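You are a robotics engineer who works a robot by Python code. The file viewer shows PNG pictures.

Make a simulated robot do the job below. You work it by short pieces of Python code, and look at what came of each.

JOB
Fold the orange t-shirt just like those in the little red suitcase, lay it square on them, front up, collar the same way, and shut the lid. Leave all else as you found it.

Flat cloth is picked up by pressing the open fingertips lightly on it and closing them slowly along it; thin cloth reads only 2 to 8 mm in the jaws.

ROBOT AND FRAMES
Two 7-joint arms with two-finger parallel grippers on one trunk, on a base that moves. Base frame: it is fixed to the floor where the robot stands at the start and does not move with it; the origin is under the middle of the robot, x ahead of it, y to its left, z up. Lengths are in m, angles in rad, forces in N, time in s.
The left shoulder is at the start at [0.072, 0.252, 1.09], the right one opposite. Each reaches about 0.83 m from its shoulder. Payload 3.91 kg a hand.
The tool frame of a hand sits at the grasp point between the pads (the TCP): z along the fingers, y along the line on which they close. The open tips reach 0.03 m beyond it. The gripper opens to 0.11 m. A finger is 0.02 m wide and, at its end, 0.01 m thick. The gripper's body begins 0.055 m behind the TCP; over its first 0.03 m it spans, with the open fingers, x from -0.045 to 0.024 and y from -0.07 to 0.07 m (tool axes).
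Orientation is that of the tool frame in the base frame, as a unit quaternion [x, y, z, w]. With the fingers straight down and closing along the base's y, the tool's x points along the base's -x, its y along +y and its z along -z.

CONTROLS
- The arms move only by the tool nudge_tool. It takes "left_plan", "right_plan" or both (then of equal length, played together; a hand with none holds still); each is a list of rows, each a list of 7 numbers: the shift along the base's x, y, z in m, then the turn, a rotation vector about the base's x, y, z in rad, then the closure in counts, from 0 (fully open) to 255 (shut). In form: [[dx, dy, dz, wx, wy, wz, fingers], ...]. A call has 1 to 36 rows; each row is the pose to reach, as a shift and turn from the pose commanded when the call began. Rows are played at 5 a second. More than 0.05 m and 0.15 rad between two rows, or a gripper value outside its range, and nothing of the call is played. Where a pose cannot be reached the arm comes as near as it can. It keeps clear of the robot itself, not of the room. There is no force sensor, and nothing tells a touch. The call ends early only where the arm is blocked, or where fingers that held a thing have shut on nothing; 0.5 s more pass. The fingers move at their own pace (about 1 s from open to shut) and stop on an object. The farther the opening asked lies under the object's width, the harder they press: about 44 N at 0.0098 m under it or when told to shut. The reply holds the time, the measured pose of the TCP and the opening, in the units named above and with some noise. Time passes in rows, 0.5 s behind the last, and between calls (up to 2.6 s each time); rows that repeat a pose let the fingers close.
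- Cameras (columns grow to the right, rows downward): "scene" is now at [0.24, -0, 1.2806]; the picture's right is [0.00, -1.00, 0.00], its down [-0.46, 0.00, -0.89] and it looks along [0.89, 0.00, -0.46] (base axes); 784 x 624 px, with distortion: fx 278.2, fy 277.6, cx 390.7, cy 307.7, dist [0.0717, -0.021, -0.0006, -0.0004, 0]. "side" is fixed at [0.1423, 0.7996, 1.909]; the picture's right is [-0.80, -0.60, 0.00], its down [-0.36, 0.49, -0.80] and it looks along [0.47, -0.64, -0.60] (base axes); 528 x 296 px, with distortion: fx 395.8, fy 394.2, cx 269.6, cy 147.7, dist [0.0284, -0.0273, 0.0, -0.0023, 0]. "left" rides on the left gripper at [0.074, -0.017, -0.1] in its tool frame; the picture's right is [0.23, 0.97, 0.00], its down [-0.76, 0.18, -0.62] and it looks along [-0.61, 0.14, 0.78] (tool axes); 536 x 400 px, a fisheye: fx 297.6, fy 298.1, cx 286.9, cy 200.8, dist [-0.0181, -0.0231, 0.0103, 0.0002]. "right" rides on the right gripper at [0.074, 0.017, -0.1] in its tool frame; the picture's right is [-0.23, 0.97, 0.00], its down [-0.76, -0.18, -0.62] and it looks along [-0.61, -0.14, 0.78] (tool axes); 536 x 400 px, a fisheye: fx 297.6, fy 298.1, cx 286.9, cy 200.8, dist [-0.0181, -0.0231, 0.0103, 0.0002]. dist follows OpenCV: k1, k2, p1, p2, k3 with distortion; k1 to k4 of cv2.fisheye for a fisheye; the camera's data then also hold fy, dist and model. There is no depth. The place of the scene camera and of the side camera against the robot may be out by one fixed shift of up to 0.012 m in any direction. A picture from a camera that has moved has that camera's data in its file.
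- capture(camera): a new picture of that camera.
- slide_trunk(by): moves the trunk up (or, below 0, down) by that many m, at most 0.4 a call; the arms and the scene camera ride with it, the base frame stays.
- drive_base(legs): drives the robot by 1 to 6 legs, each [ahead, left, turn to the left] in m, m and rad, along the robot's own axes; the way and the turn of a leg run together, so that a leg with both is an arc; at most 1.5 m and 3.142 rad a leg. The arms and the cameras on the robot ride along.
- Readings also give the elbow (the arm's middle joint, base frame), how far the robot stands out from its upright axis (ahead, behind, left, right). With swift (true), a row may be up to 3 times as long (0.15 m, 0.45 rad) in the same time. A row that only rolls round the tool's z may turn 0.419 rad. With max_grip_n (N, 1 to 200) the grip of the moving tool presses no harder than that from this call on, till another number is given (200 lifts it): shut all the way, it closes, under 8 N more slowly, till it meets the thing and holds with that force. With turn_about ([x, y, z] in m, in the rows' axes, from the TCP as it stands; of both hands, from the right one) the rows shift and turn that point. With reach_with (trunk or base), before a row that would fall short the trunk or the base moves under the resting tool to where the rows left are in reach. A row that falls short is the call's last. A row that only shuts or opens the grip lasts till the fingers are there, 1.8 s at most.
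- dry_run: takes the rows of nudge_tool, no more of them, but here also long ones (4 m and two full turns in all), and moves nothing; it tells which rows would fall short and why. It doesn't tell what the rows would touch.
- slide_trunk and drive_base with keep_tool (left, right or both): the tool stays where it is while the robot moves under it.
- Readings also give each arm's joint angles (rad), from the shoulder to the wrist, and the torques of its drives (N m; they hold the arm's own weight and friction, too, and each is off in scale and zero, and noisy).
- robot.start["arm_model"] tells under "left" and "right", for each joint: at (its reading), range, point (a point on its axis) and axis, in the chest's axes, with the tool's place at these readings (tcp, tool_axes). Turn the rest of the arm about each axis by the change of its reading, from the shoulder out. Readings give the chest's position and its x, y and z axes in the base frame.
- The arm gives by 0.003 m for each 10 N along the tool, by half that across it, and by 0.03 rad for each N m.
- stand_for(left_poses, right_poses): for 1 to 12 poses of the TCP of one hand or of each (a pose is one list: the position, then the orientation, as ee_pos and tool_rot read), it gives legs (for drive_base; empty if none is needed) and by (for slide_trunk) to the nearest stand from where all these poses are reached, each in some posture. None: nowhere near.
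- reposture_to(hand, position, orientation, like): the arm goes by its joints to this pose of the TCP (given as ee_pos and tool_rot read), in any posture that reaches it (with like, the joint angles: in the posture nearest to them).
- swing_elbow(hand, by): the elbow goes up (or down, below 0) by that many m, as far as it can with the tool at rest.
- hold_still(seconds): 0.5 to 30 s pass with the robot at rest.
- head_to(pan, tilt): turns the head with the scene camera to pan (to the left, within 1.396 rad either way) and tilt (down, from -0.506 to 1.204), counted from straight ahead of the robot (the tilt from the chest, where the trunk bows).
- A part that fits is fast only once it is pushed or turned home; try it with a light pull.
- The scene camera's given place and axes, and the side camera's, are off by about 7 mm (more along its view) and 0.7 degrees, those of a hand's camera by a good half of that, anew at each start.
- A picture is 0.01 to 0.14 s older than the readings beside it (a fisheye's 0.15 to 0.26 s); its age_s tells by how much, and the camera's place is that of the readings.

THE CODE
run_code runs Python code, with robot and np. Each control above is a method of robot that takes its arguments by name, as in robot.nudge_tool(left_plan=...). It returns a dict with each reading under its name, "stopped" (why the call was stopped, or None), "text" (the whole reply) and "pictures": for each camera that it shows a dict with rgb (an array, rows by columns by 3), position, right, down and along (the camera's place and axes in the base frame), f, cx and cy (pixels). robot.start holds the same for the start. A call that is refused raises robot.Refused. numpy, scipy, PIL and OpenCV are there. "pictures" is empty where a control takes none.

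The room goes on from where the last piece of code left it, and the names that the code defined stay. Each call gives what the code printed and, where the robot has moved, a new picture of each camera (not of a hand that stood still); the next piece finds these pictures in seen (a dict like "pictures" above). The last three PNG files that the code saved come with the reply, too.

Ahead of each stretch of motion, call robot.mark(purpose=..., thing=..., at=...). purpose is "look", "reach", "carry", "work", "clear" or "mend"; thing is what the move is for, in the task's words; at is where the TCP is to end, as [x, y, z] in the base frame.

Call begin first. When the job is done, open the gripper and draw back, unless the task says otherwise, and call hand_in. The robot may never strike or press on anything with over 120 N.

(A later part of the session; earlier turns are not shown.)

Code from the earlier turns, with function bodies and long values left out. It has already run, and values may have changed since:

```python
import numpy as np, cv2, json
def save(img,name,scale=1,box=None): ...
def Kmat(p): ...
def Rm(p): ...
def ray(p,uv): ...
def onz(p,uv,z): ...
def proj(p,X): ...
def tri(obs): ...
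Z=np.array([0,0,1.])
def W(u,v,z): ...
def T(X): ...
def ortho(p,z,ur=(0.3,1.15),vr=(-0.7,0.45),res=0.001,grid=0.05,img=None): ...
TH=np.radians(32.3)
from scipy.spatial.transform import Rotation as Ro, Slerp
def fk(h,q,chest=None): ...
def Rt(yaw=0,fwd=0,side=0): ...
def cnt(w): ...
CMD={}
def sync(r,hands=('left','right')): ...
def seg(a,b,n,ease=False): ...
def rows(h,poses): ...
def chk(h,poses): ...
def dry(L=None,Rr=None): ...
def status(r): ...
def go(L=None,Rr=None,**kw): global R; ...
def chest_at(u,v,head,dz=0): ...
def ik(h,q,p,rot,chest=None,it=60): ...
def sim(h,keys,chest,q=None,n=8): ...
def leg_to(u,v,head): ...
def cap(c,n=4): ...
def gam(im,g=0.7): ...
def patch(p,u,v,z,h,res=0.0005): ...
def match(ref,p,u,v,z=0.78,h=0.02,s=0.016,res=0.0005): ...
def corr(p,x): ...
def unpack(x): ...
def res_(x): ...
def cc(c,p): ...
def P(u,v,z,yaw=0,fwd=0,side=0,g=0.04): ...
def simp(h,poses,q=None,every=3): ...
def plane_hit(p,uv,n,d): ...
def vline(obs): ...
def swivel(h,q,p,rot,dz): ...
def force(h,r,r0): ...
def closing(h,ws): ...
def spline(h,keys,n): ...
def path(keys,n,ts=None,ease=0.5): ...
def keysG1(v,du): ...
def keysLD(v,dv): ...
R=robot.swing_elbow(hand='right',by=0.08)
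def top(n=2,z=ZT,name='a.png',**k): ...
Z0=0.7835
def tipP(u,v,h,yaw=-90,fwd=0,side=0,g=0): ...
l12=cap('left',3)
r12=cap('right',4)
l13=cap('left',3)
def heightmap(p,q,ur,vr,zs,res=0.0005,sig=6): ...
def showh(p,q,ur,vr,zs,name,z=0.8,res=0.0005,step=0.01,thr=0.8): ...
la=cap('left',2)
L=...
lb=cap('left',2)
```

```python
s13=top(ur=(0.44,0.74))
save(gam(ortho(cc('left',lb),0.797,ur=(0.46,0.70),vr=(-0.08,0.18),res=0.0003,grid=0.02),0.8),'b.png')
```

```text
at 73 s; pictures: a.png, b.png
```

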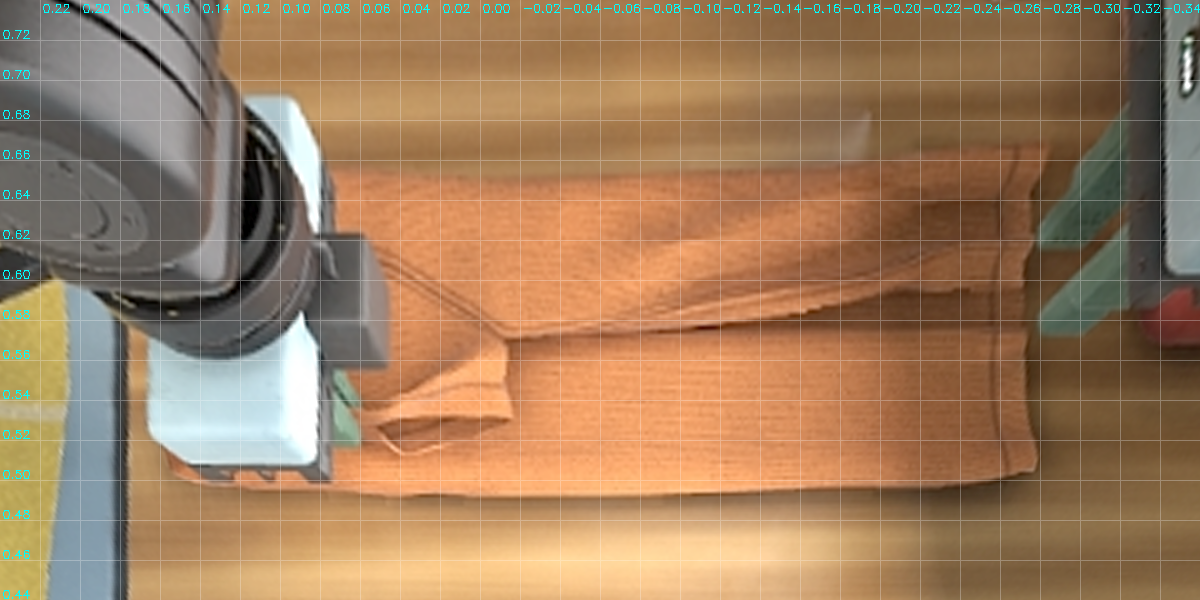

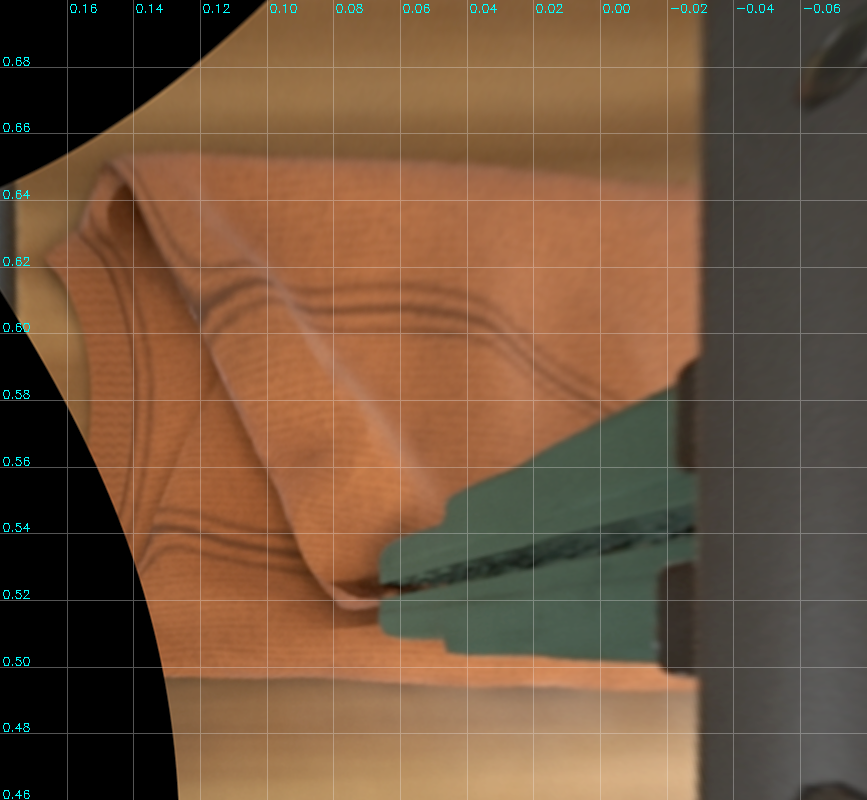

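```python
L=[tipP(*k) for k in((0.528,0.062,0.036),(0.537,0.062,0.046),(0.548,0.061,0.054),(0.559,0.060,0.058),(0.566,0.060,0.057))]
robot.mark(purpose="mend",thing="orange t-shirt sleeve",at=L[-1][0].tolist())
go(L);s14=top(ur=(0.44,0.74));lb=cap('left',2)
save(gam(ortho(cc('left',lb),0.797,ur=(0.46,0.70),vr=(-0.08,0.18),res=0.0003,grid=0.02),0.8),'b.png')
```

```text
t 74.7 stopped None
left T [0.5653 0.0601 0.8702] err mm [-0.7  0.1 -0.3] rot err 0.002 open 0.0025 elbow [0.5116 0.3638 1.0771]
   q [2.063, 0.621, -1.623, 2.11, 1.503, -1.52, -0.079] tau [19.2, 0.38, 7.95, 1.11, -0.01, -0.01, 0.16]
right T [ 0.5658 -0.2561  0.8782] err mm [-0.2 -0.1 -0.3] rot err 0.005 open 0.026 elbow [ 0.4623 -0.5301  1.165 ]
   q [2.463, 0.801, -2.063, 2.189, -1.497, 1.246, -0.253] tau [13.62, -3.24, 9.81, -0.3, 0.28, 0.1, 0.11]
["left joints allow a turn about the tool's z of: [2.793, -3.142]"]
at 75 s; pictures: scene, left, side, a.png, b.png
```

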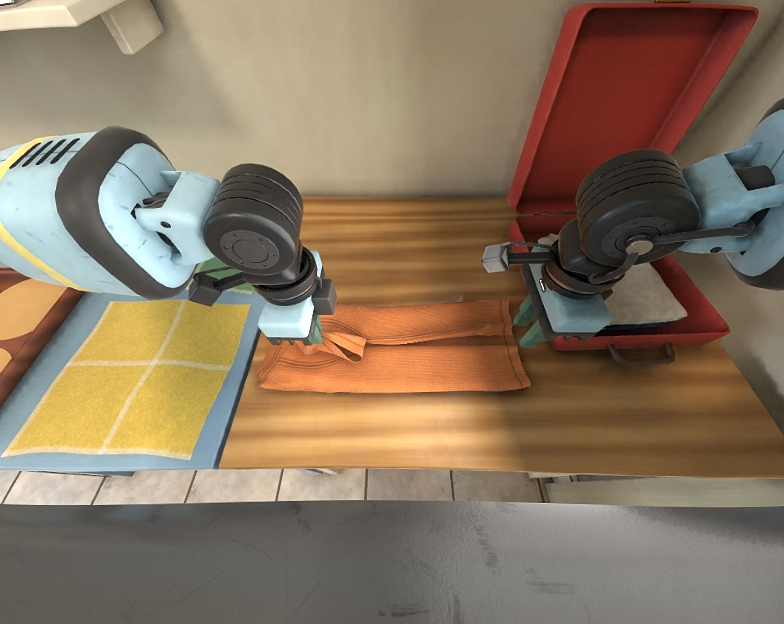

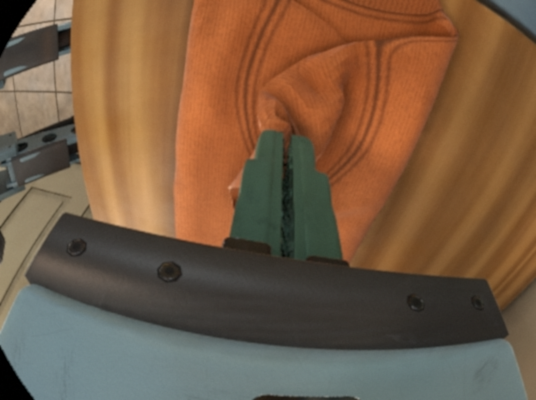

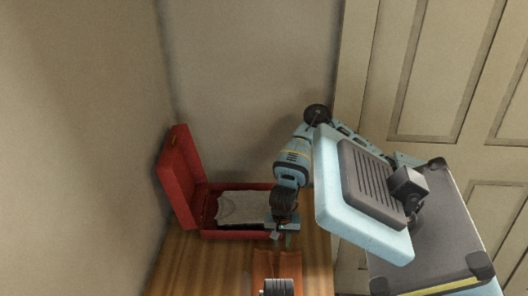

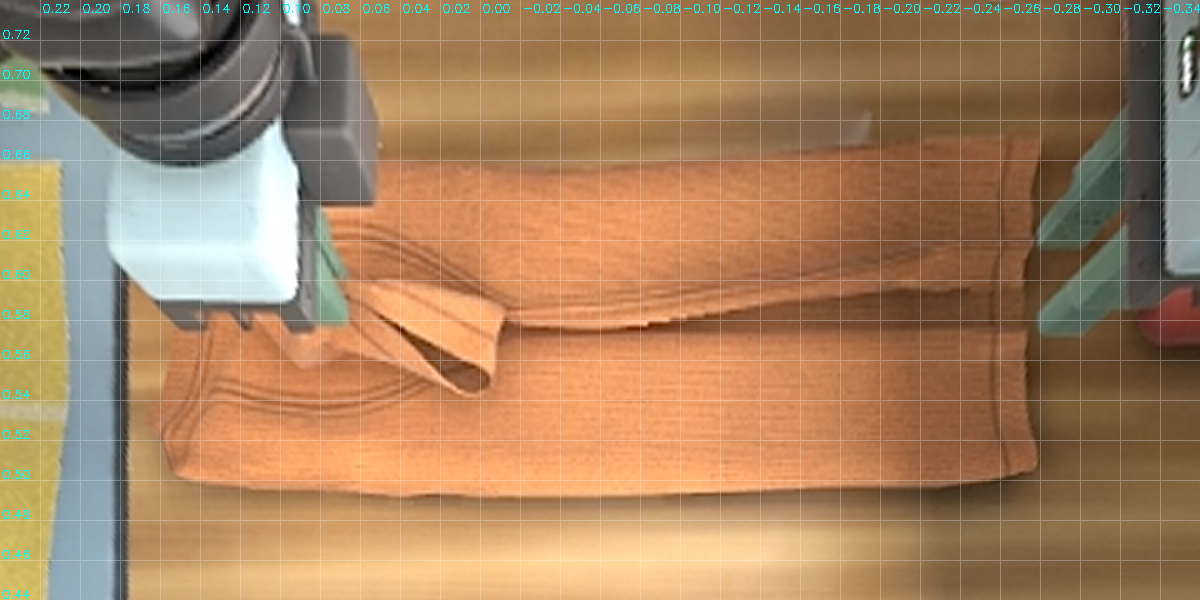

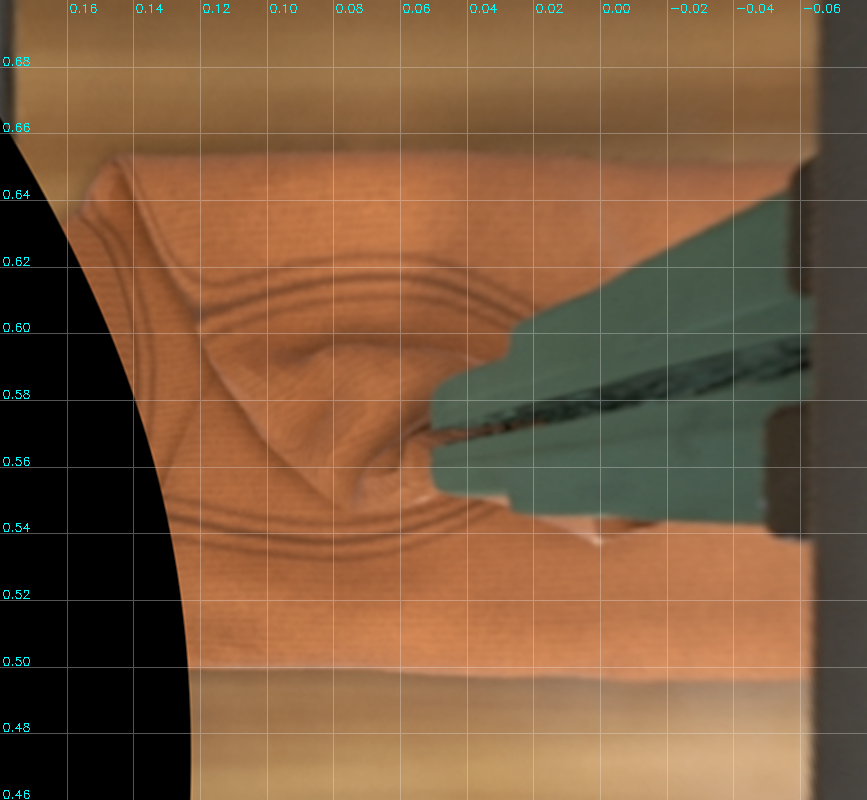

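```python
ks=[(0.575,0.072),(0.592,0.092),(0.615,0.108),(0.642,0.117),(0.668,0.119),(0.690,0.114),(0.706,0.105),(0.714,0.097)]
L=[tipP(u,0.057,h) for u,h in ks]
robot.mark(purpose="mend",thing="orange t-shirt sleeve",at=L[-1][0].tolist())
go(L);s14=top(ur=(0.44,0.84));lb=cap('left',2)
save(gam(ortho(cc('left',lb),0.793,ur=(0.48,0.76),vr=(-0.08,0.18),res=0.0003,grid=0.02),0.8),'b.png')
```

```text
t 76.8 stopped None
left T [0.7136 0.0572 0.9105] err mm [-0.4  0.2  0. ] rot err 0.003 open 0.0025 elbow [0.5365 0.3102 1.0941]
   q [2.108, 0.443, -1.555, 1.499, 1.578, -1.588, -0.517] tau [24.32, 0.56, 8.05, 0.58, 0.03, 0.16, 0.22]
right T [ 0.5659 -0.2561  0.8783] err mm [-0.1 -0.1 -0.2] rot err 0.005 open 0.026 elbow [ 0.4629 -0.5293  1.1658]
   q [2.457, 0.799, -2.065, 2.189, -1.501, 1.243, -0.253] tau [13.09, -3.15, 9.96, -0.12, 0.24, 0.11, 0.11]
["left joints allow a turn about the tool's z of: [2.443, -3.491]"]
at 77 s; pictures: scene, left, side, a.png, b.png
```

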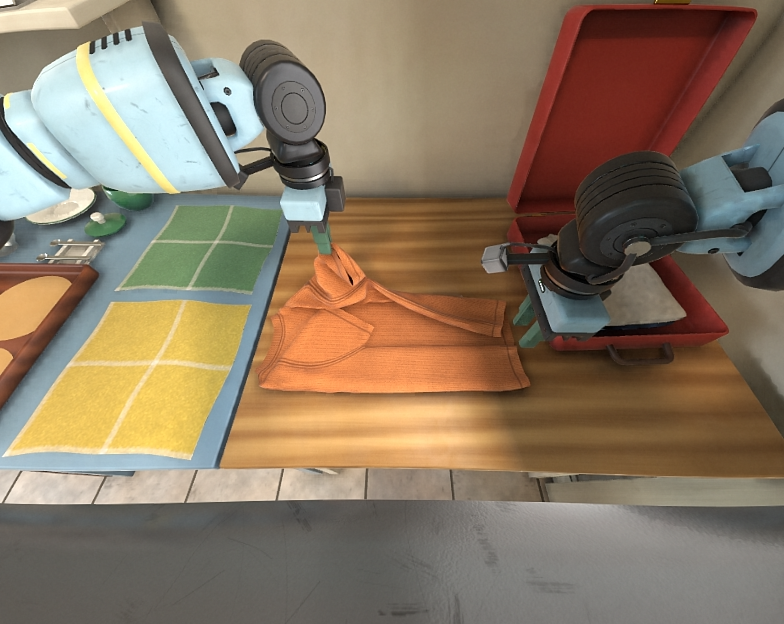

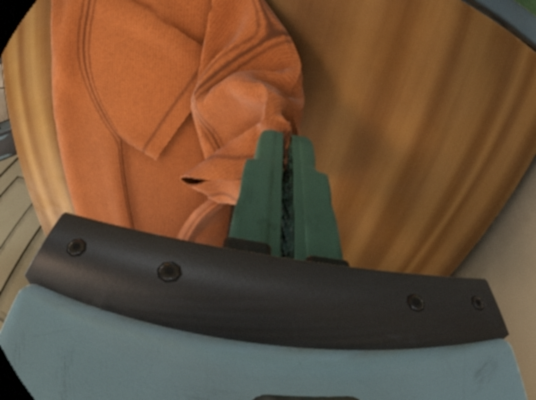

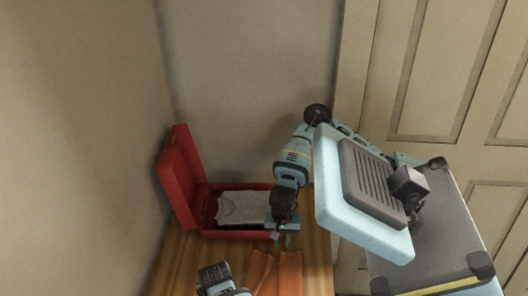

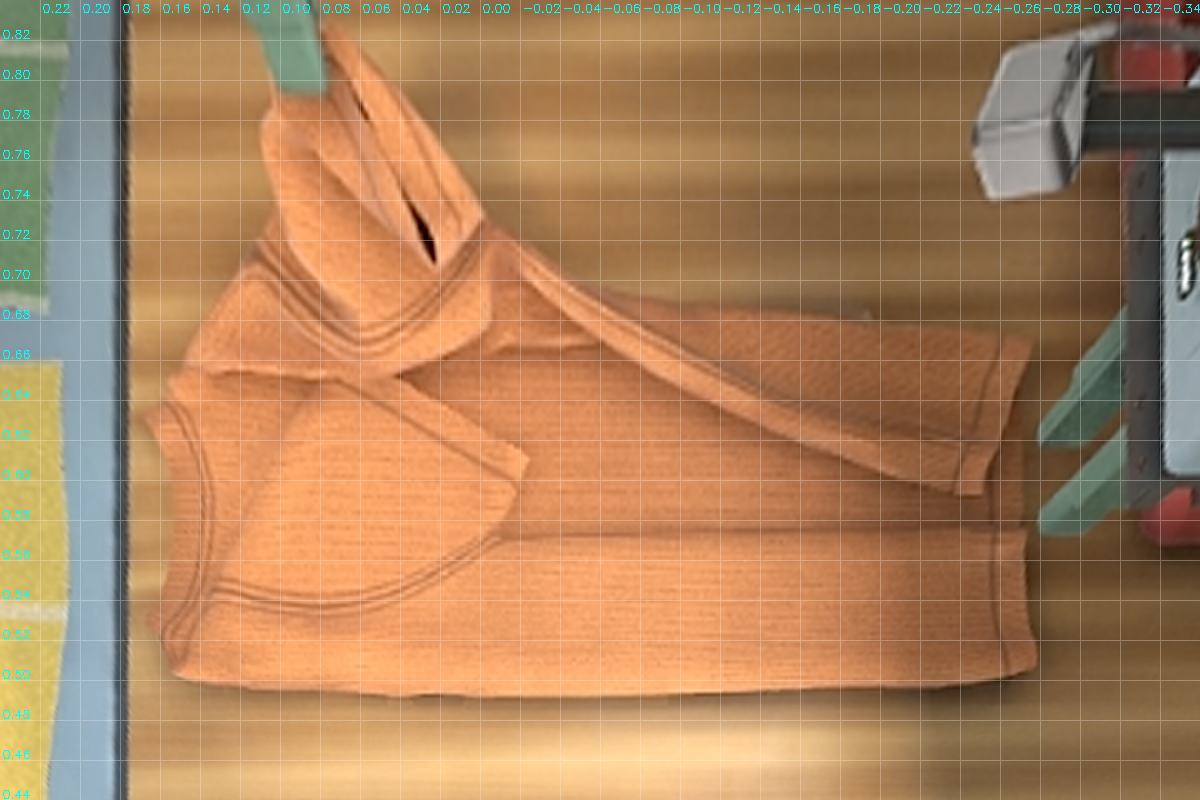

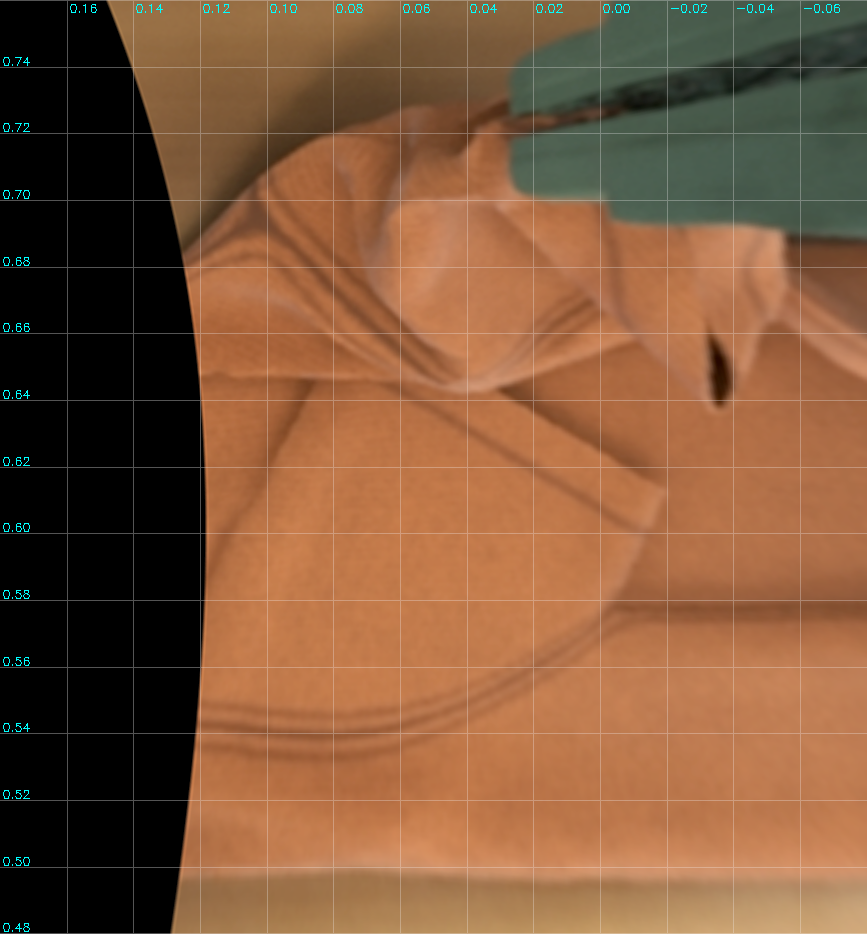

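```python
ks=[(0.706,0.104,1),(0.690,0.112,4),(0.670,0.116,8),(0.648,0.113,12),(0.626,0.104,17),(0.606,0.091,22),(0.589,0.074,27),(0.577,0.057,31),(0.569,0.042,34),(0.566,0.032,35)]
L=[tipP(u,0.057-0.004*i/9,h,fwd=f) for i,(u,h,f) in enumerate(ks)]
print(dry(L)['text'])
robot.mark(purpose="work",thing="orange t-shirt sleeve",at=L[-1][0].tolist())
go(L);s14=top(ur=(0.44,0.84));lb=cap('left',2)
save(gam(ortho(cc('left',lb),0.795,ur=(0.46,0.72),vr=(-0.08,0.18),res=0.0003,grid=0.02),0.8),'b.png')
```

```text
every row is in reach
t 79.2 stopped None
left T [0.5481 0.0518 0.8401] err mm [-0.7 -1.2  0. ] rot err 0.004 open 0.0025 elbow [0.5192 0.3446 1.051 ]
   q [2.004, 0.553, -1.859, 2.447, 0.688, -1.651, 0.382] tau [17.54, -0.19, 6.66, 2.4, -0.43, -0.07, 0.06]
right T [ 0.5658 -0.2559  0.8786] err mm [-0.2  0.1  0.1] rot err 0.005 open 0.026 elbow [ 0.4622 -0.5301  1.1641]
   q [2.466, 0.801, -2.061, 2.19, -1.496, 1.248, -0.253] tau [13.83, -3.82, 10.04, -0.07, 0.26, 0.1, 0.13]
["left joints allow a turn about the tool's z of: [4.014, -3.316]"]
at 79 s; pictures: scene, left, side, a.png, b.png
```

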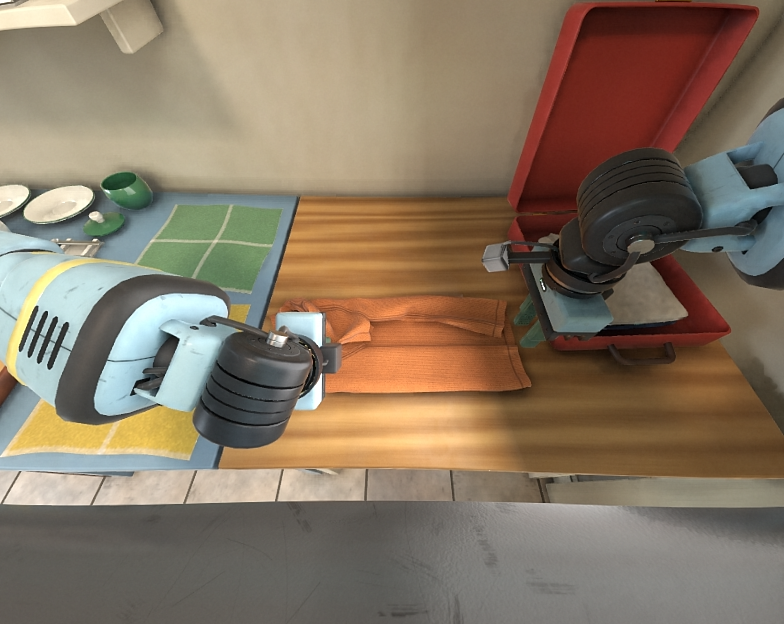

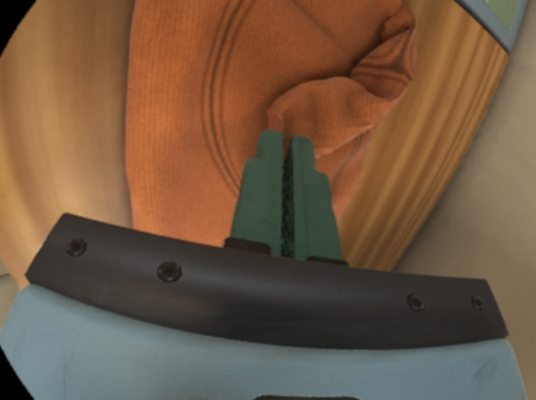

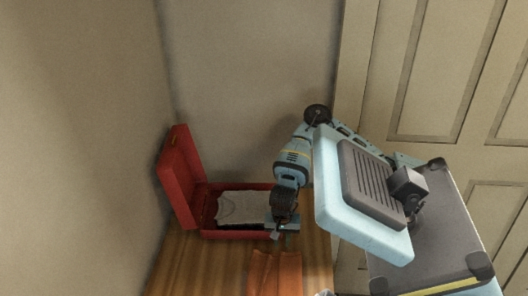

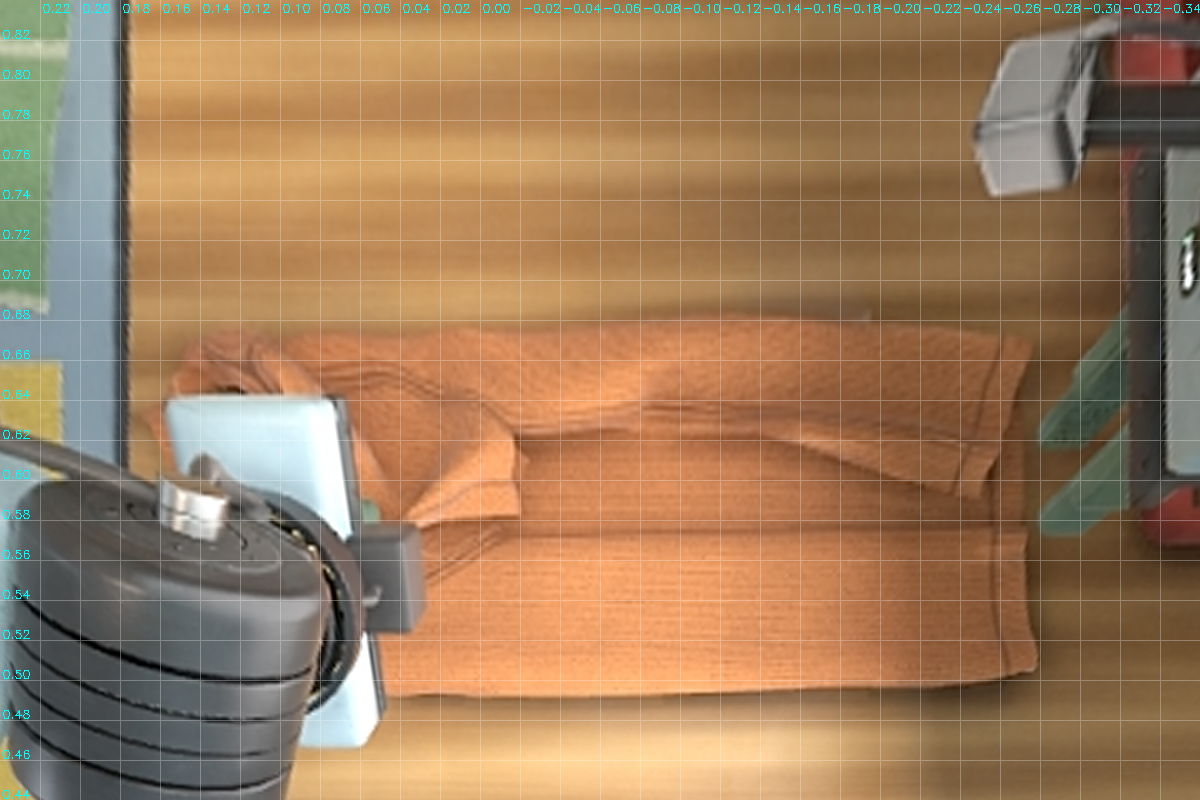

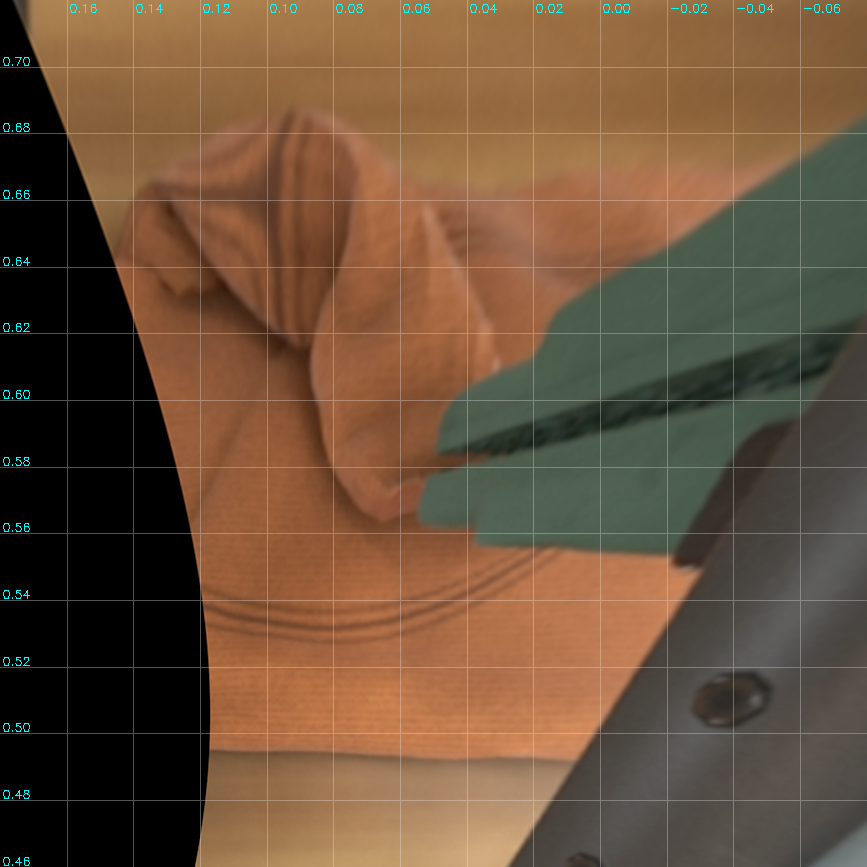

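```python
L=[tipP(u,v,h,fwd=f) for u,v,h,f in((0.562,0.055,0.036,32),(0.556,0.057,0.039,27),(0.550,0.059,0.040,22),(0.546,0.060,0.039,17),(0.544,0.060,0.038,14))]
robot.mark(purpose="work",thing="orange t-shirt sleeve",at=L[-1][0].tolist())
go(L);s14=top(ur=(0.44,0.84));lb=cap('left',2)
save(gam(ortho(cc('left',lb),0.797,ur=(0.46,0.72),vr=(-0.08,0.18),res=0.0003,grid=0.02),0.8),'b.png')
```

```text
t 80.5 stopped None
left T [0.5367 0.0595 0.8512] err mm [-0.1 -0.5  0.6] rot err 0.004 open 0.0025 elbow [0.5091 0.3657 1.071 ]
   q [2.051, 0.627, -1.721, 2.347, 1.169, -1.513, 0.182] tau [17.01, -0.39, 7.38, 1.69, -0.14, 0.14, 0.16]
right T [ 0.5658 -0.2559  0.8785] err mm [-0.2  0.1 -0. ] rot err 0.005 open 0.026 elbow [ 0.4624 -0.53    1.165 ]
   q [2.463, 0.801, -2.063, 2.19, -1.497, 1.246, -0.253] tau [13.55, -3.64, 9.82, -0.3, 0.27, 0.12, 0.13]
["left joints allow a turn about the tool's z of: [3.316, -2.967]"]
at 81 s; pictures: scene, left, side, a.png, b.png
```

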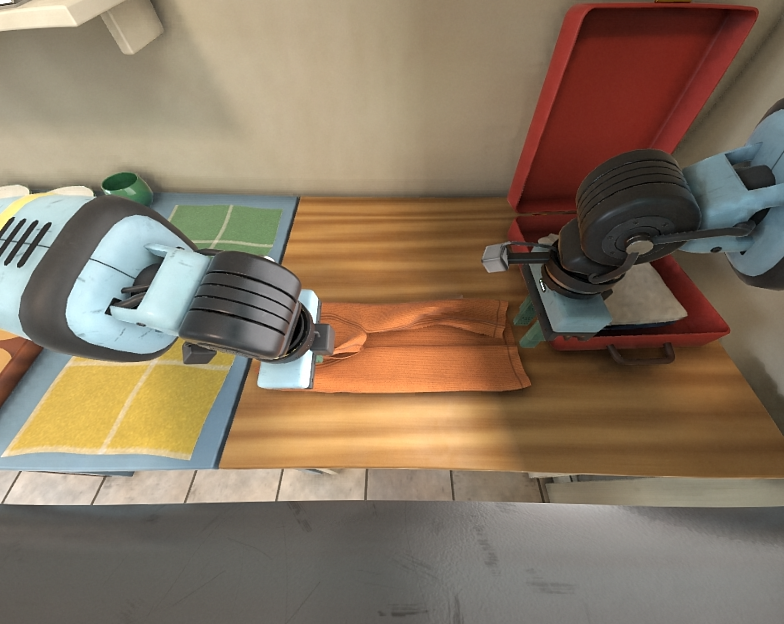

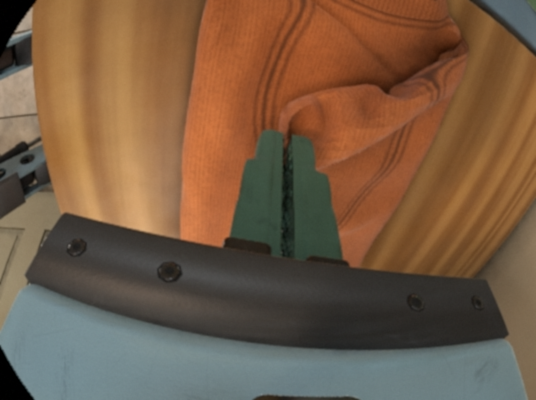

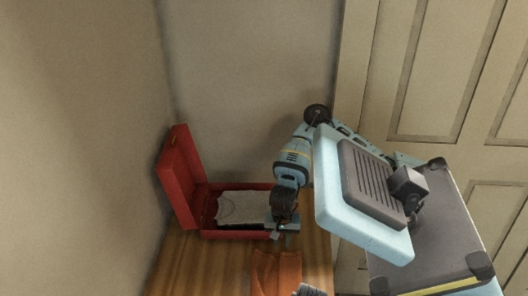

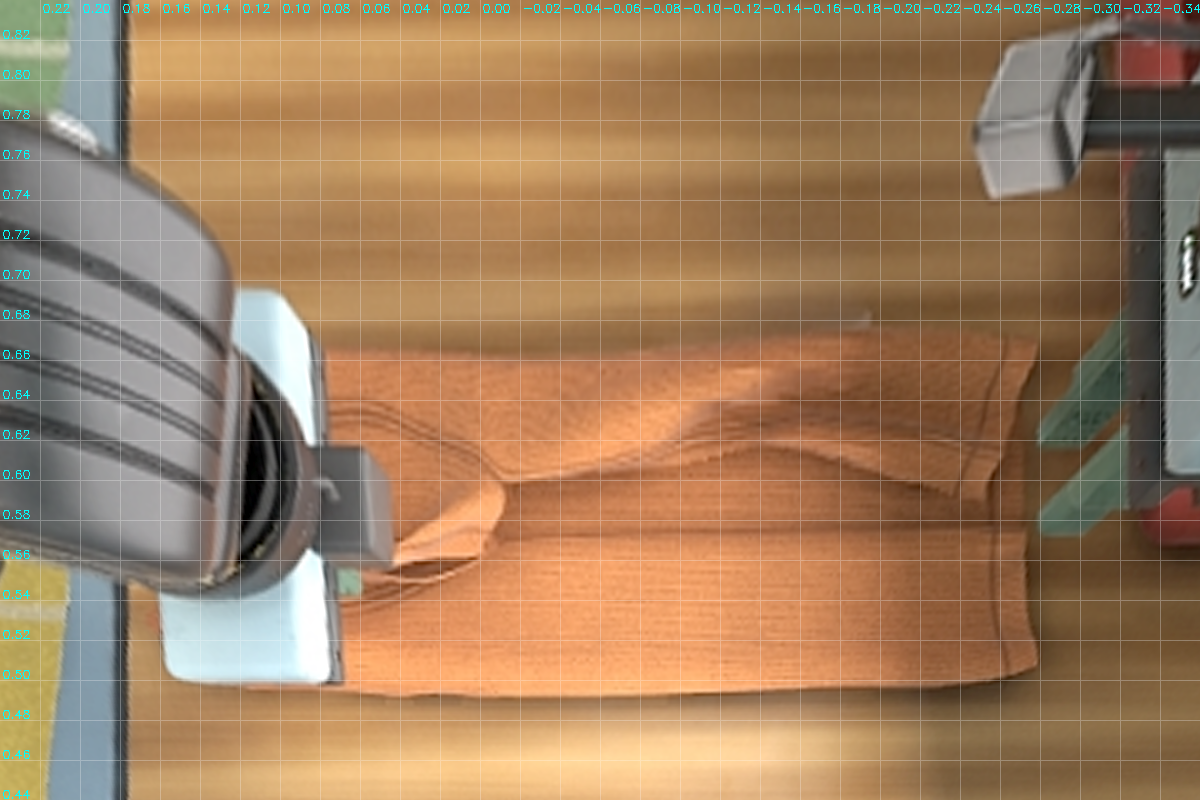

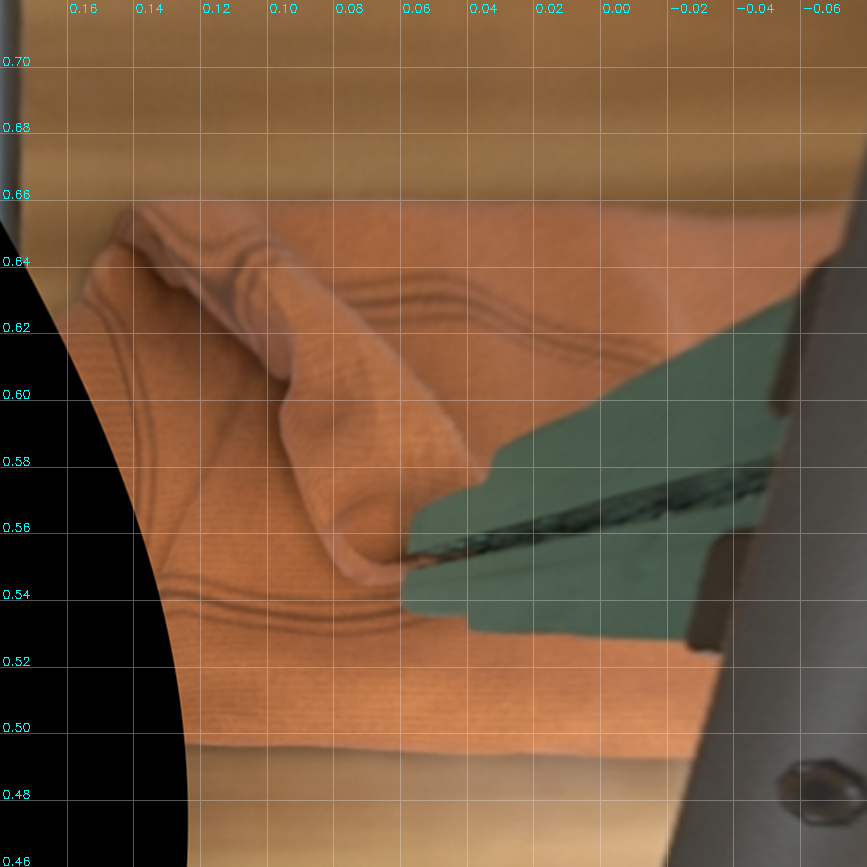

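```python
ks=((0.547,0.030,18,0),(0.550,0.023,20,0),(0.546,0.022,18,0.013),(0.539,0.022,14,0.026),(0.529,0.022,10,0.026),(0.518,0.023,7,0.026),(0.510,0.030,4,0.026),(0.506,0.048,2,0.026),(0.506,0.07,0,0.026))
L=[tipP(u,0.060,h,fwd=f,g=g) for u,h,f,g in ks]
print(dry(L)['text'])
robot.mark(purpose="clear",thing="orange t-shirt sleeve",at=L[-1][0].tolist())
go(L);s15=top(ur=(0.44,0.84));l15=cap('left',3)
save(gam(ortho(cc('left',l15),0.797,ur=(0.46,0.72),vr=(-0.08,0.18),res=0.0003,grid=0.02),0.8),'b.png')
```

```text
every row is in reach
t 82.7 stopped None
left T [0.5052 0.0594 0.8838] err mm [-0.8 -0.6  0.3] rot err 0.007 open 0.0257 elbow [0.5085 0.3683 1.0861]
   q [2.096, 0.639, -1.621, 2.314, 1.532, -1.529, 0.108] tau [17.77, -0.44, 6.88, 0.34, -0.01, 0.04, 0.15]
right T [ 0.5658 -0.2561  0.8784] err mm [-0.2 -0.1 -0.1] rot err 0.005 open 0.026 elbow [ 0.4624 -0.53    1.165 ]
   q [2.463, 0.801, -2.063, 2.19, -1.497, 1.246, -0.253] tau [13.13, -3.9, 9.91, -0.21, 0.29, 0.15, 0.16]
["left joints allow a turn about the tool's z of: [2.967, -2.793]"]
at 83 s; pictures: scene, left, side, a.png, b.png
```

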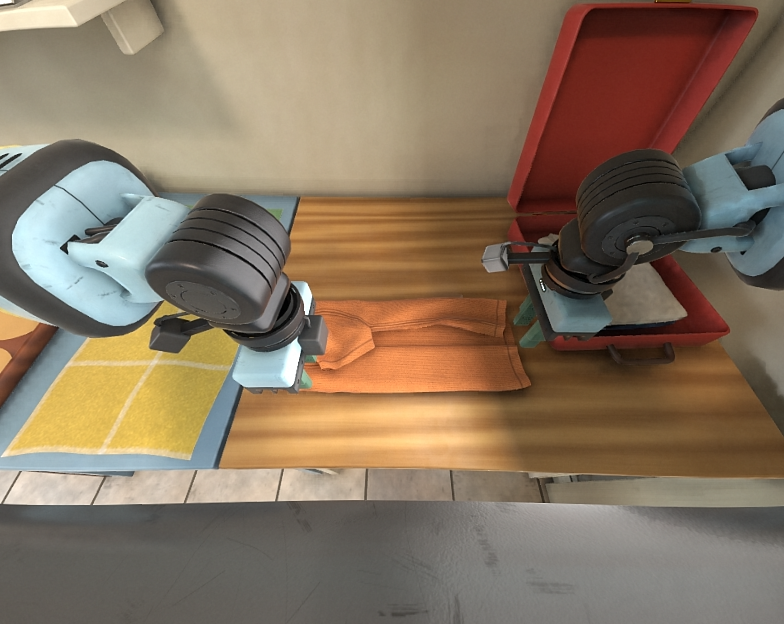

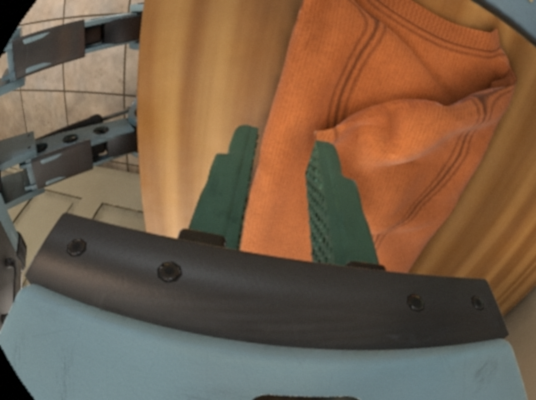

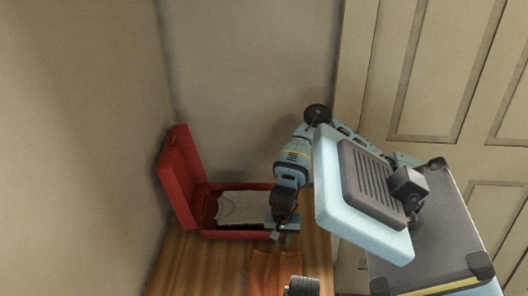

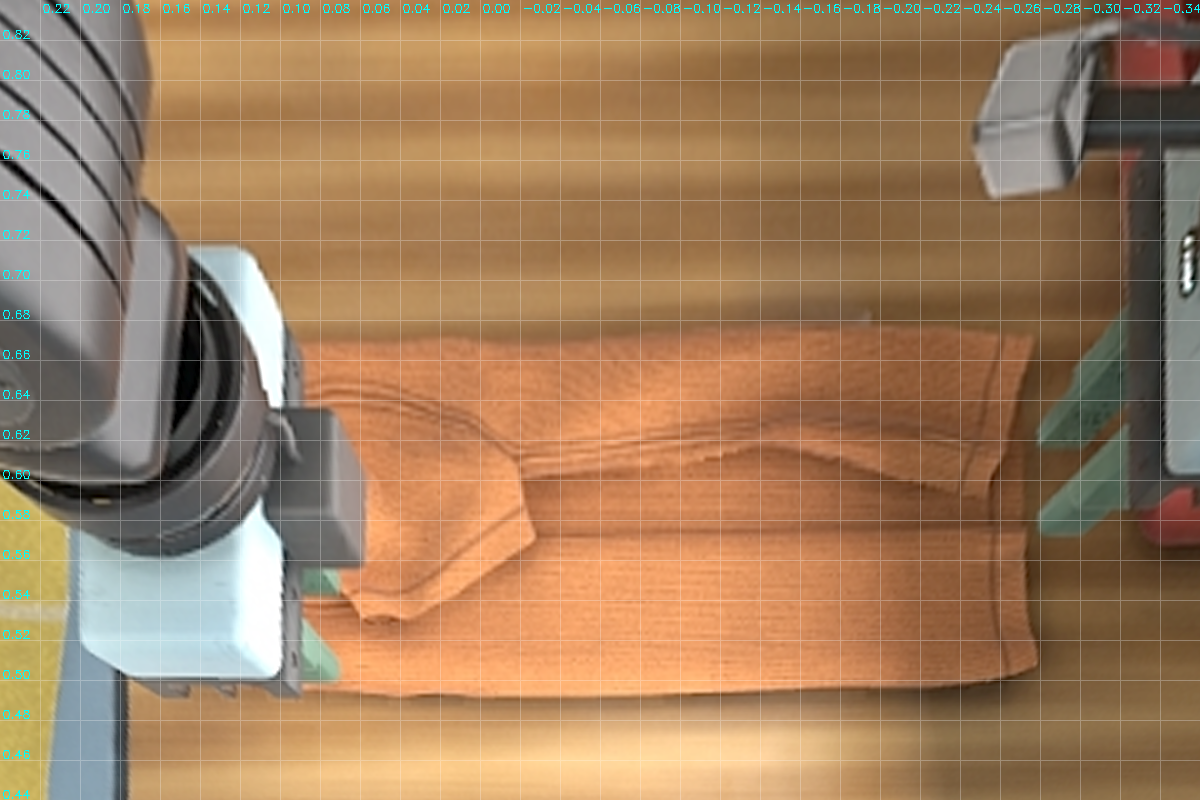

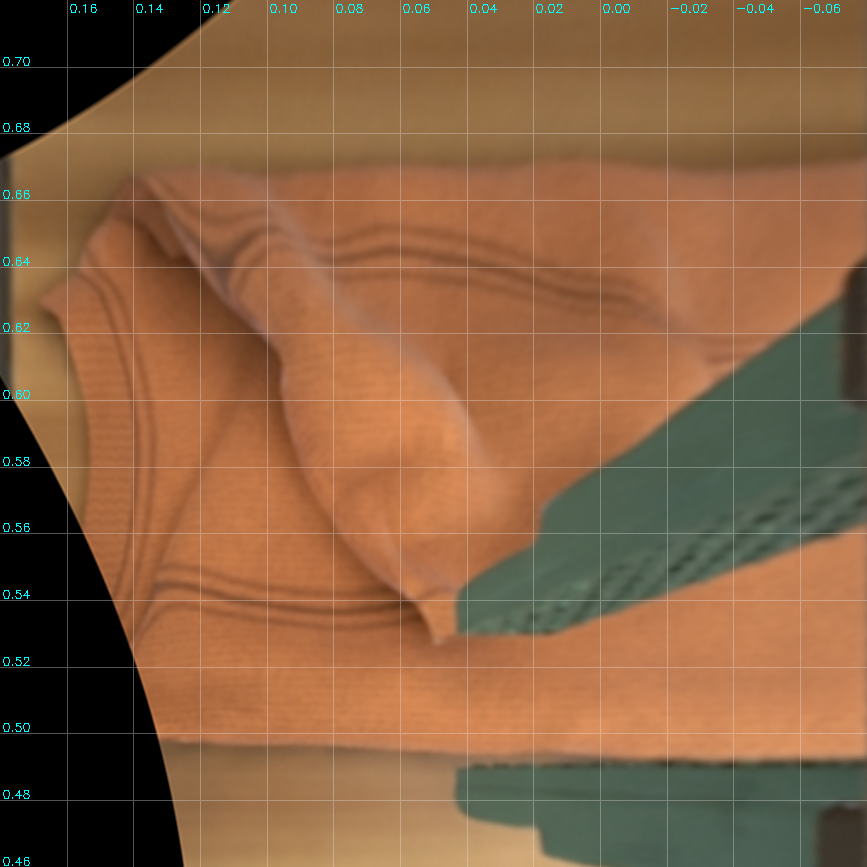

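```python
UN,UFar=0.526,0.647
def tipPath(keys,n,ease=0.5,ts=None):
    from scipy.interpolate import PchipInterpolator
    K,t=spline(None,keys,n)
    if ts is not None:t=np.array(ts)
    f=PchipInterpolator(t,K);s=np.arange(1,n+1)/n;s=(1-ease)*s+ease*s*s*(3-2*s)
    return [tipP(*k) for k in f(s)]
La=tipPath([(0.506,0.06,0.07,-90,0,0,0.026),(0.60,-0.02,0.085,-120,0,0,0.036),(0.65,-0.15,0.075,-160,0,0,0.036),(UFar,-0.239,0.04,-180,0,0,0.036)],18,ease=0.3)
Ra=tipPath([(0.566,-0.256,0.065,-90,0,0,0.026),(0.54,-0.25,0.06,-40,8,0,0.036),(UN,-0.241,0.04,0,15,0,0.036)],18,ease=0.3)
print(chk('left',La),chk('right',Ra))
def arcG3(u,fwd,yaw,n=16,v0=-0.228,v1=0.091):
    out=[]
    for i in range(1,n+1):
        s=i/n;s=0.6*s+0.4*s*s*(3-2*s);ph=np.pi*s
        out.append(tipP(u,(v0+v1)/2-(v1-v0)/2*np.cos(ph),0.006+0.026*s+0.125*np.sin(ph),yaw,fwd,-25*s))
    return out
Lf=arcG3(UFar,0,-180);Rf=arcG3(UN,15,0)
simp('left',La+[tipP(UFar,-0.239,0.003,-180)]+Lf,every=4);simp('right',Ra+[tipP(UN,-0.241,0.003,0,15)]+Rf,every=4)
print(dry(La+[tipP(UFar,-0.239,0.003,-180)]+Lf,Ra+[tipP(UN,-0.241,0.003,0,15)]+Rf)['text'])
```

```text
[0.023 0.114] [0.004 0.102]
left 3 [0.567 0.018 0.895] q [ 2.12  0.49 -1.6   2.04  1.57 -1.54 -0.31] err 0.0000 elbow [0.53 0.32 1.09]
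left 7 [ 0.616 -0.047  0.898] q [ 2.12  0.27 -1.59  1.73  1.58 -1.55 -0.8 ] err 0.0000 elbow [0.55 0.25 1.09]
left 11 [ 0.648 -0.13   0.891] q [ 2.1   0.   -1.6   1.36  1.58 -1.54 -1.33] err 0.0000 elbow [0.56 0.16 1.09]
left 15 [ 0.649 -0.207  0.869] q [ 2.06 -0.26 -1.62  1.03  1.56 -1.52 -1.73] err 0.0000 elbow [0.54 0.08 1.08]
left 19 [ 0.647 -0.226  0.837] q [ 2.   -0.32 -1.65  0.94  1.53 -1.46 -1.87] err 0.0000 elbow [0.53 0.06 1.06]
left 23 [ 0.647 -0.166  0.923] q [ 2.12 -0.04 -1.53  1.32  1.6  -1.5  -1.78] err 0.0000 elbow [0.55 0.15 1.1 ]
left 27 [ 0.647 -0.024  0.955] q [ 2.1   0.44 -1.43  1.74  1.66 -1.47 -1.84] err 0.0000 elbow [0.54 0.31 1.09]
left 31 [0.647 0.085 0.896] q [ 1.94  0.79 -1.41  1.88  1.65 -1.32 -2.08] err 0.0000 elbow [0.48 0.41 1.05]
left 34 [0.647 0.104 0.843] q [ 1.82  0.85 -1.43  1.86  1.62 -1.19 -2.19] err 0.0000 elbow [0.46 0.43 1.03]
right 3 [ 0.554 -0.254  0.878] q [ 2.47  0.82 -2.07  2.26 -1.57  1.23 -0.49] err 0.0001 elbow [ 0.46 -0.53  1.16]
right 7 [ 0.541 -0.252  0.875] q [ 2.48  0.82 -2.08  2.35 -1.67  1.22 -0.78] err 0.0001 elbow [ 0.46 -0.54  1.17]
right 11 [ 0.53  -0.248  0.869] q [ 2.48  0.81 -2.12  2.42 -1.79  1.21 -1.05] err 0.0001 elbow [ 0.46 -0.53  1.17]
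right 15 [ 0.521 -0.243  0.858] q [ 2.47  0.78 -2.17  2.48 -1.92  1.19 -1.27] err 0.0001 elbow [ 0.47 -0.53  1.17]
right 19 [ 0.518 -0.226  0.836] q [ 2.41  0.67 -2.19  2.46 -2.02  1.2  -1.28] err 0.0000 elbow [ 0.49 -0.5   1.16]
right 23 [ 0.518 -0.166  0.922] q [ 2.59  0.44 -1.96  2.37 -1.61  1.33 -1.28] err 0.0000 elbow [ 0.51 -0.43  1.23]
right 27 [ 0.518 -0.024  0.954] q [ 2.6  -0.05 -1.82  1.93 -1.35  1.48 -1.29] err 0.0000 elbow [ 0.52 -0.26  1.24]
right 31 [0.518 0.084 0.895] q [ 2.13 -0.4  -1.66  1.43 -1.7   1.89 -1.38] err 0.0000 elbow [ 0.52 -0.15  1.1 ]
right 32 [0.518 0.096 0.876] q [ 2.07 -0.4  -1.68  1.42 -1.76  1.89 -1.4 ] err 0.0134 elbow [ 0.52 -0.15  1.08]
right 33 [0.518 0.101 0.857] q [ 2.02 -0.4  -1.69  1.41 -1.81  1.89 -1.41] err 0.0217 elbow [ 0.52 -0.15  1.06]
right 34 [0.518 0.103 0.842] q [ 1.97 -0.4  -1.71  1.39 -1.85  1.89 -1.42] err 0.0262 elbow [ 0.52 -0.15  1.05]
left hand would fall short: row 17, 18, 19, 20 (row 17: the arm would meet the robot's body; short by 0.016 m and 0.052 rad; another posture of the arm reaches the last pose; with reach_with the robot looks for a place from which the rows are in reach)
right hand would fall short: row 31, 32, 33, 34, 35 (row 31: the arm would meet the robot's body; short by 0.02 m and 0.017 rad; no clear posture reaches the last pose from here; it does with the base 0.0 m ahead and 0.1 to the left and the trunk moved by 0.15; with reach_with the robot looks for a place from which the rows are in reach)
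at 83 s; pictures: scene, side
```

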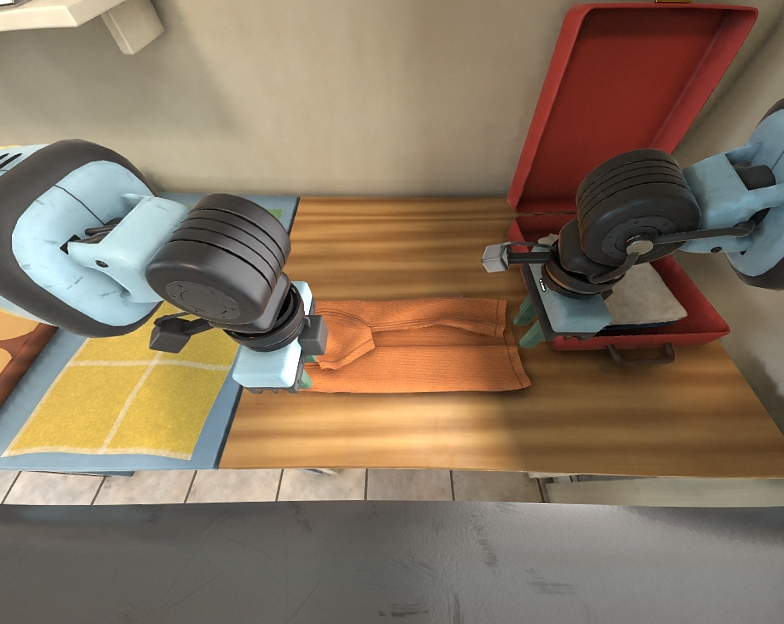

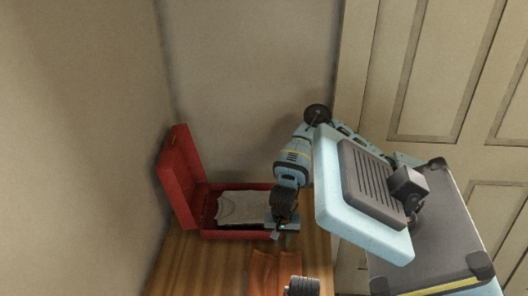

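```python
def remap(poses,u,v,head):
    x,y,h=R['robot x, y, heading'];dR=Ro.from_rotvec(Z*(h-TH-np.radians(head)));b=W(u,v,0);c=np.array([x,y,0])
    return [(c+dR.apply(p-b),dR*r,g) for p,r,g in poses]
def short(t): return t.replace("with reach_with the robot looks for a place from which the rows are in reach","").replace('\n',' | ')[:520]
def g3(opt,fN=10,fF=0,endlean=0,n=12):
    def seq(u,fwd,yaw):
        out=[tipP(u,-0.24,0.05,yaw,fwd),tipP(u,-0.24,0.003,yaw,fwd)]
        for i in range(1,n+1):
            s=i/n;ph=np.pi*s;out.append(tipP(u,-0.0685-0.1595*np.cos(ph),0.006+0.026*s+0.125*np.sin(ph),yaw,fwd,-endlean*s))
        out.append(tipP(u,0.15,0.03,yaw,fwd,+15 if u<0.6 else 0))
        return out
    if opt=='A': return [tipP(0.64,-0.08,0.08,-140)]+seq(UFar,fF,-180),[tipP(0.55,-0.27,0.07,-45,5)]+seq(UN,fN,0)
    return [tipP(0.52,-0.06,0.08,-45,5)]+seq(UN,fN,0),[tipP(0.63,-0.27,0.07,-135)]+seq(UFar,fF,-180)
b0=T([*R['robot x, y, heading'][:2],0])
for opt in 'AB':
  for st in((b0[0],b0[1],0.13),(b0[0],b0[1],-8),(0.12,-0.07,0),(0.13,-0.03,-10),(0.13,-0.10,8)):
    Lx,Rx=g3(opt);print(opt,st,short(dry(remap(Lx,*st),remap(Rx,*st))['text']))
```

```text
A (np.float64(0.1512), np.float64(-0.0541), 0.13) left hand would fall short: row 2, 3, 4 (row 2: the arm would meet the robot's body; short by 0.031 m and 0.14 rad; another posture of the arm reaches the last pose; )
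A (np.float64(0.1512), np.float64(-0.0541), -8) right hand would fall short: row 13, 14, 15, 16 (row 13: the arm would meet the robot's body; short by 0.01 m and 0.0 rad; no clear posture reaches the last pose from here; it does with the base 0.071 m ahead and 0.071 to the left and the trunk moved by 0.15; )
A (0.12, -0.07, 0) left hand would fall short: row 2, 3, 4 (row 2: the arm would meet the robot's body; short by 0.027 m and 0.122 rad; another posture of the arm reaches the last pose; )
A (0.13, -0.03, -10) right hand would fall short: row 14, 15, 16 (row 14: the arm would meet the robot's body; short by 0.008 m and 0.0 rad; no clear posture reaches the last pose from here; it does with the base 0.071 m ahead and 0.071 to the left and the trunk moved by 0.15; )
A (0.13, -0.1, 8) left hand would fall short: row 2, 3, 4, 5 (row 2: the arm would meet the robot's body; short by 0.057 m and 0.244 rad; another posture of the arm reaches the last pose; )
B (np.float64(0.1512), np.float64(-0.0541), 0.13) left hand would fall short: row 2 (row 2: the arm would meet the robot's body; short by 0.009 m and 0.035 rad; another posture of the arm reaches the last pose; ) | right hand would fall short: row 16 (row 16: the arm would meet the robot's body; short by 0.049 m and 0.0 rad; no clear posture reaches the last pose from here; it does with the base 0.0 m ahead and 0.1 to the left; it does with the tool turned by [0.436, 0.279, 0.0] rad about the base axes; )
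B (np.float64(0.1512), np.float64(-0.0541), -8) left hand would fall short: row 14 (row 14: joint 4 at its end (1 is at the shoulder); short by 0.022 m and 0.0 rad; another posture of the arm reaches the last pose; ) | right hand would fall short: row 12, 13, 14, 15, 16 (row 12: the arm would meet the robot's body; short by 0.019 m and 0.0 rad; no clear posture reaches the last pose from here; it does with the base 0.0 m ahead and 0.2 to the left; )
B (0.12, -0.07, 0) right hand would fall short: row 13, 14, 15, 16 (row 13: the arm would meet the robot's body; short by 0.012 m and 0.0 rad; no clear posture reaches the last pose from here; it does with the base 0.0 m ahead and 0.1 to the left; )
B (0.13, -0.03, -10) right hand would fall short: row 12, 13, 14, 15, 16 (row 12: the arm would meet the robot's body; short by 0.025 m and 0.0 rad; no clear posture reaches the last pose from here; it does with the base 0.0 m ahead and 0.2 to the left; )
B (0.13, -0.1, 8) left hand would fall short: row 2 (row 2: the arm would meet the robot's body; short by 0.01 m and 0.052 rad; another posture of the arm reaches the last pose; ) | right hand would fall short: row 16 (row 16: the arm would meet the robot's body; short by 0.058 m and 0.0 rad; no clear posture reaches the last pose from here; it does with the base 0.071 m ahead and 0.071 to the left; it does with the tool turned by [0.244, -0.087, 0.0] rad about the base axes; )
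at 83 s; pictures: scene, side
```

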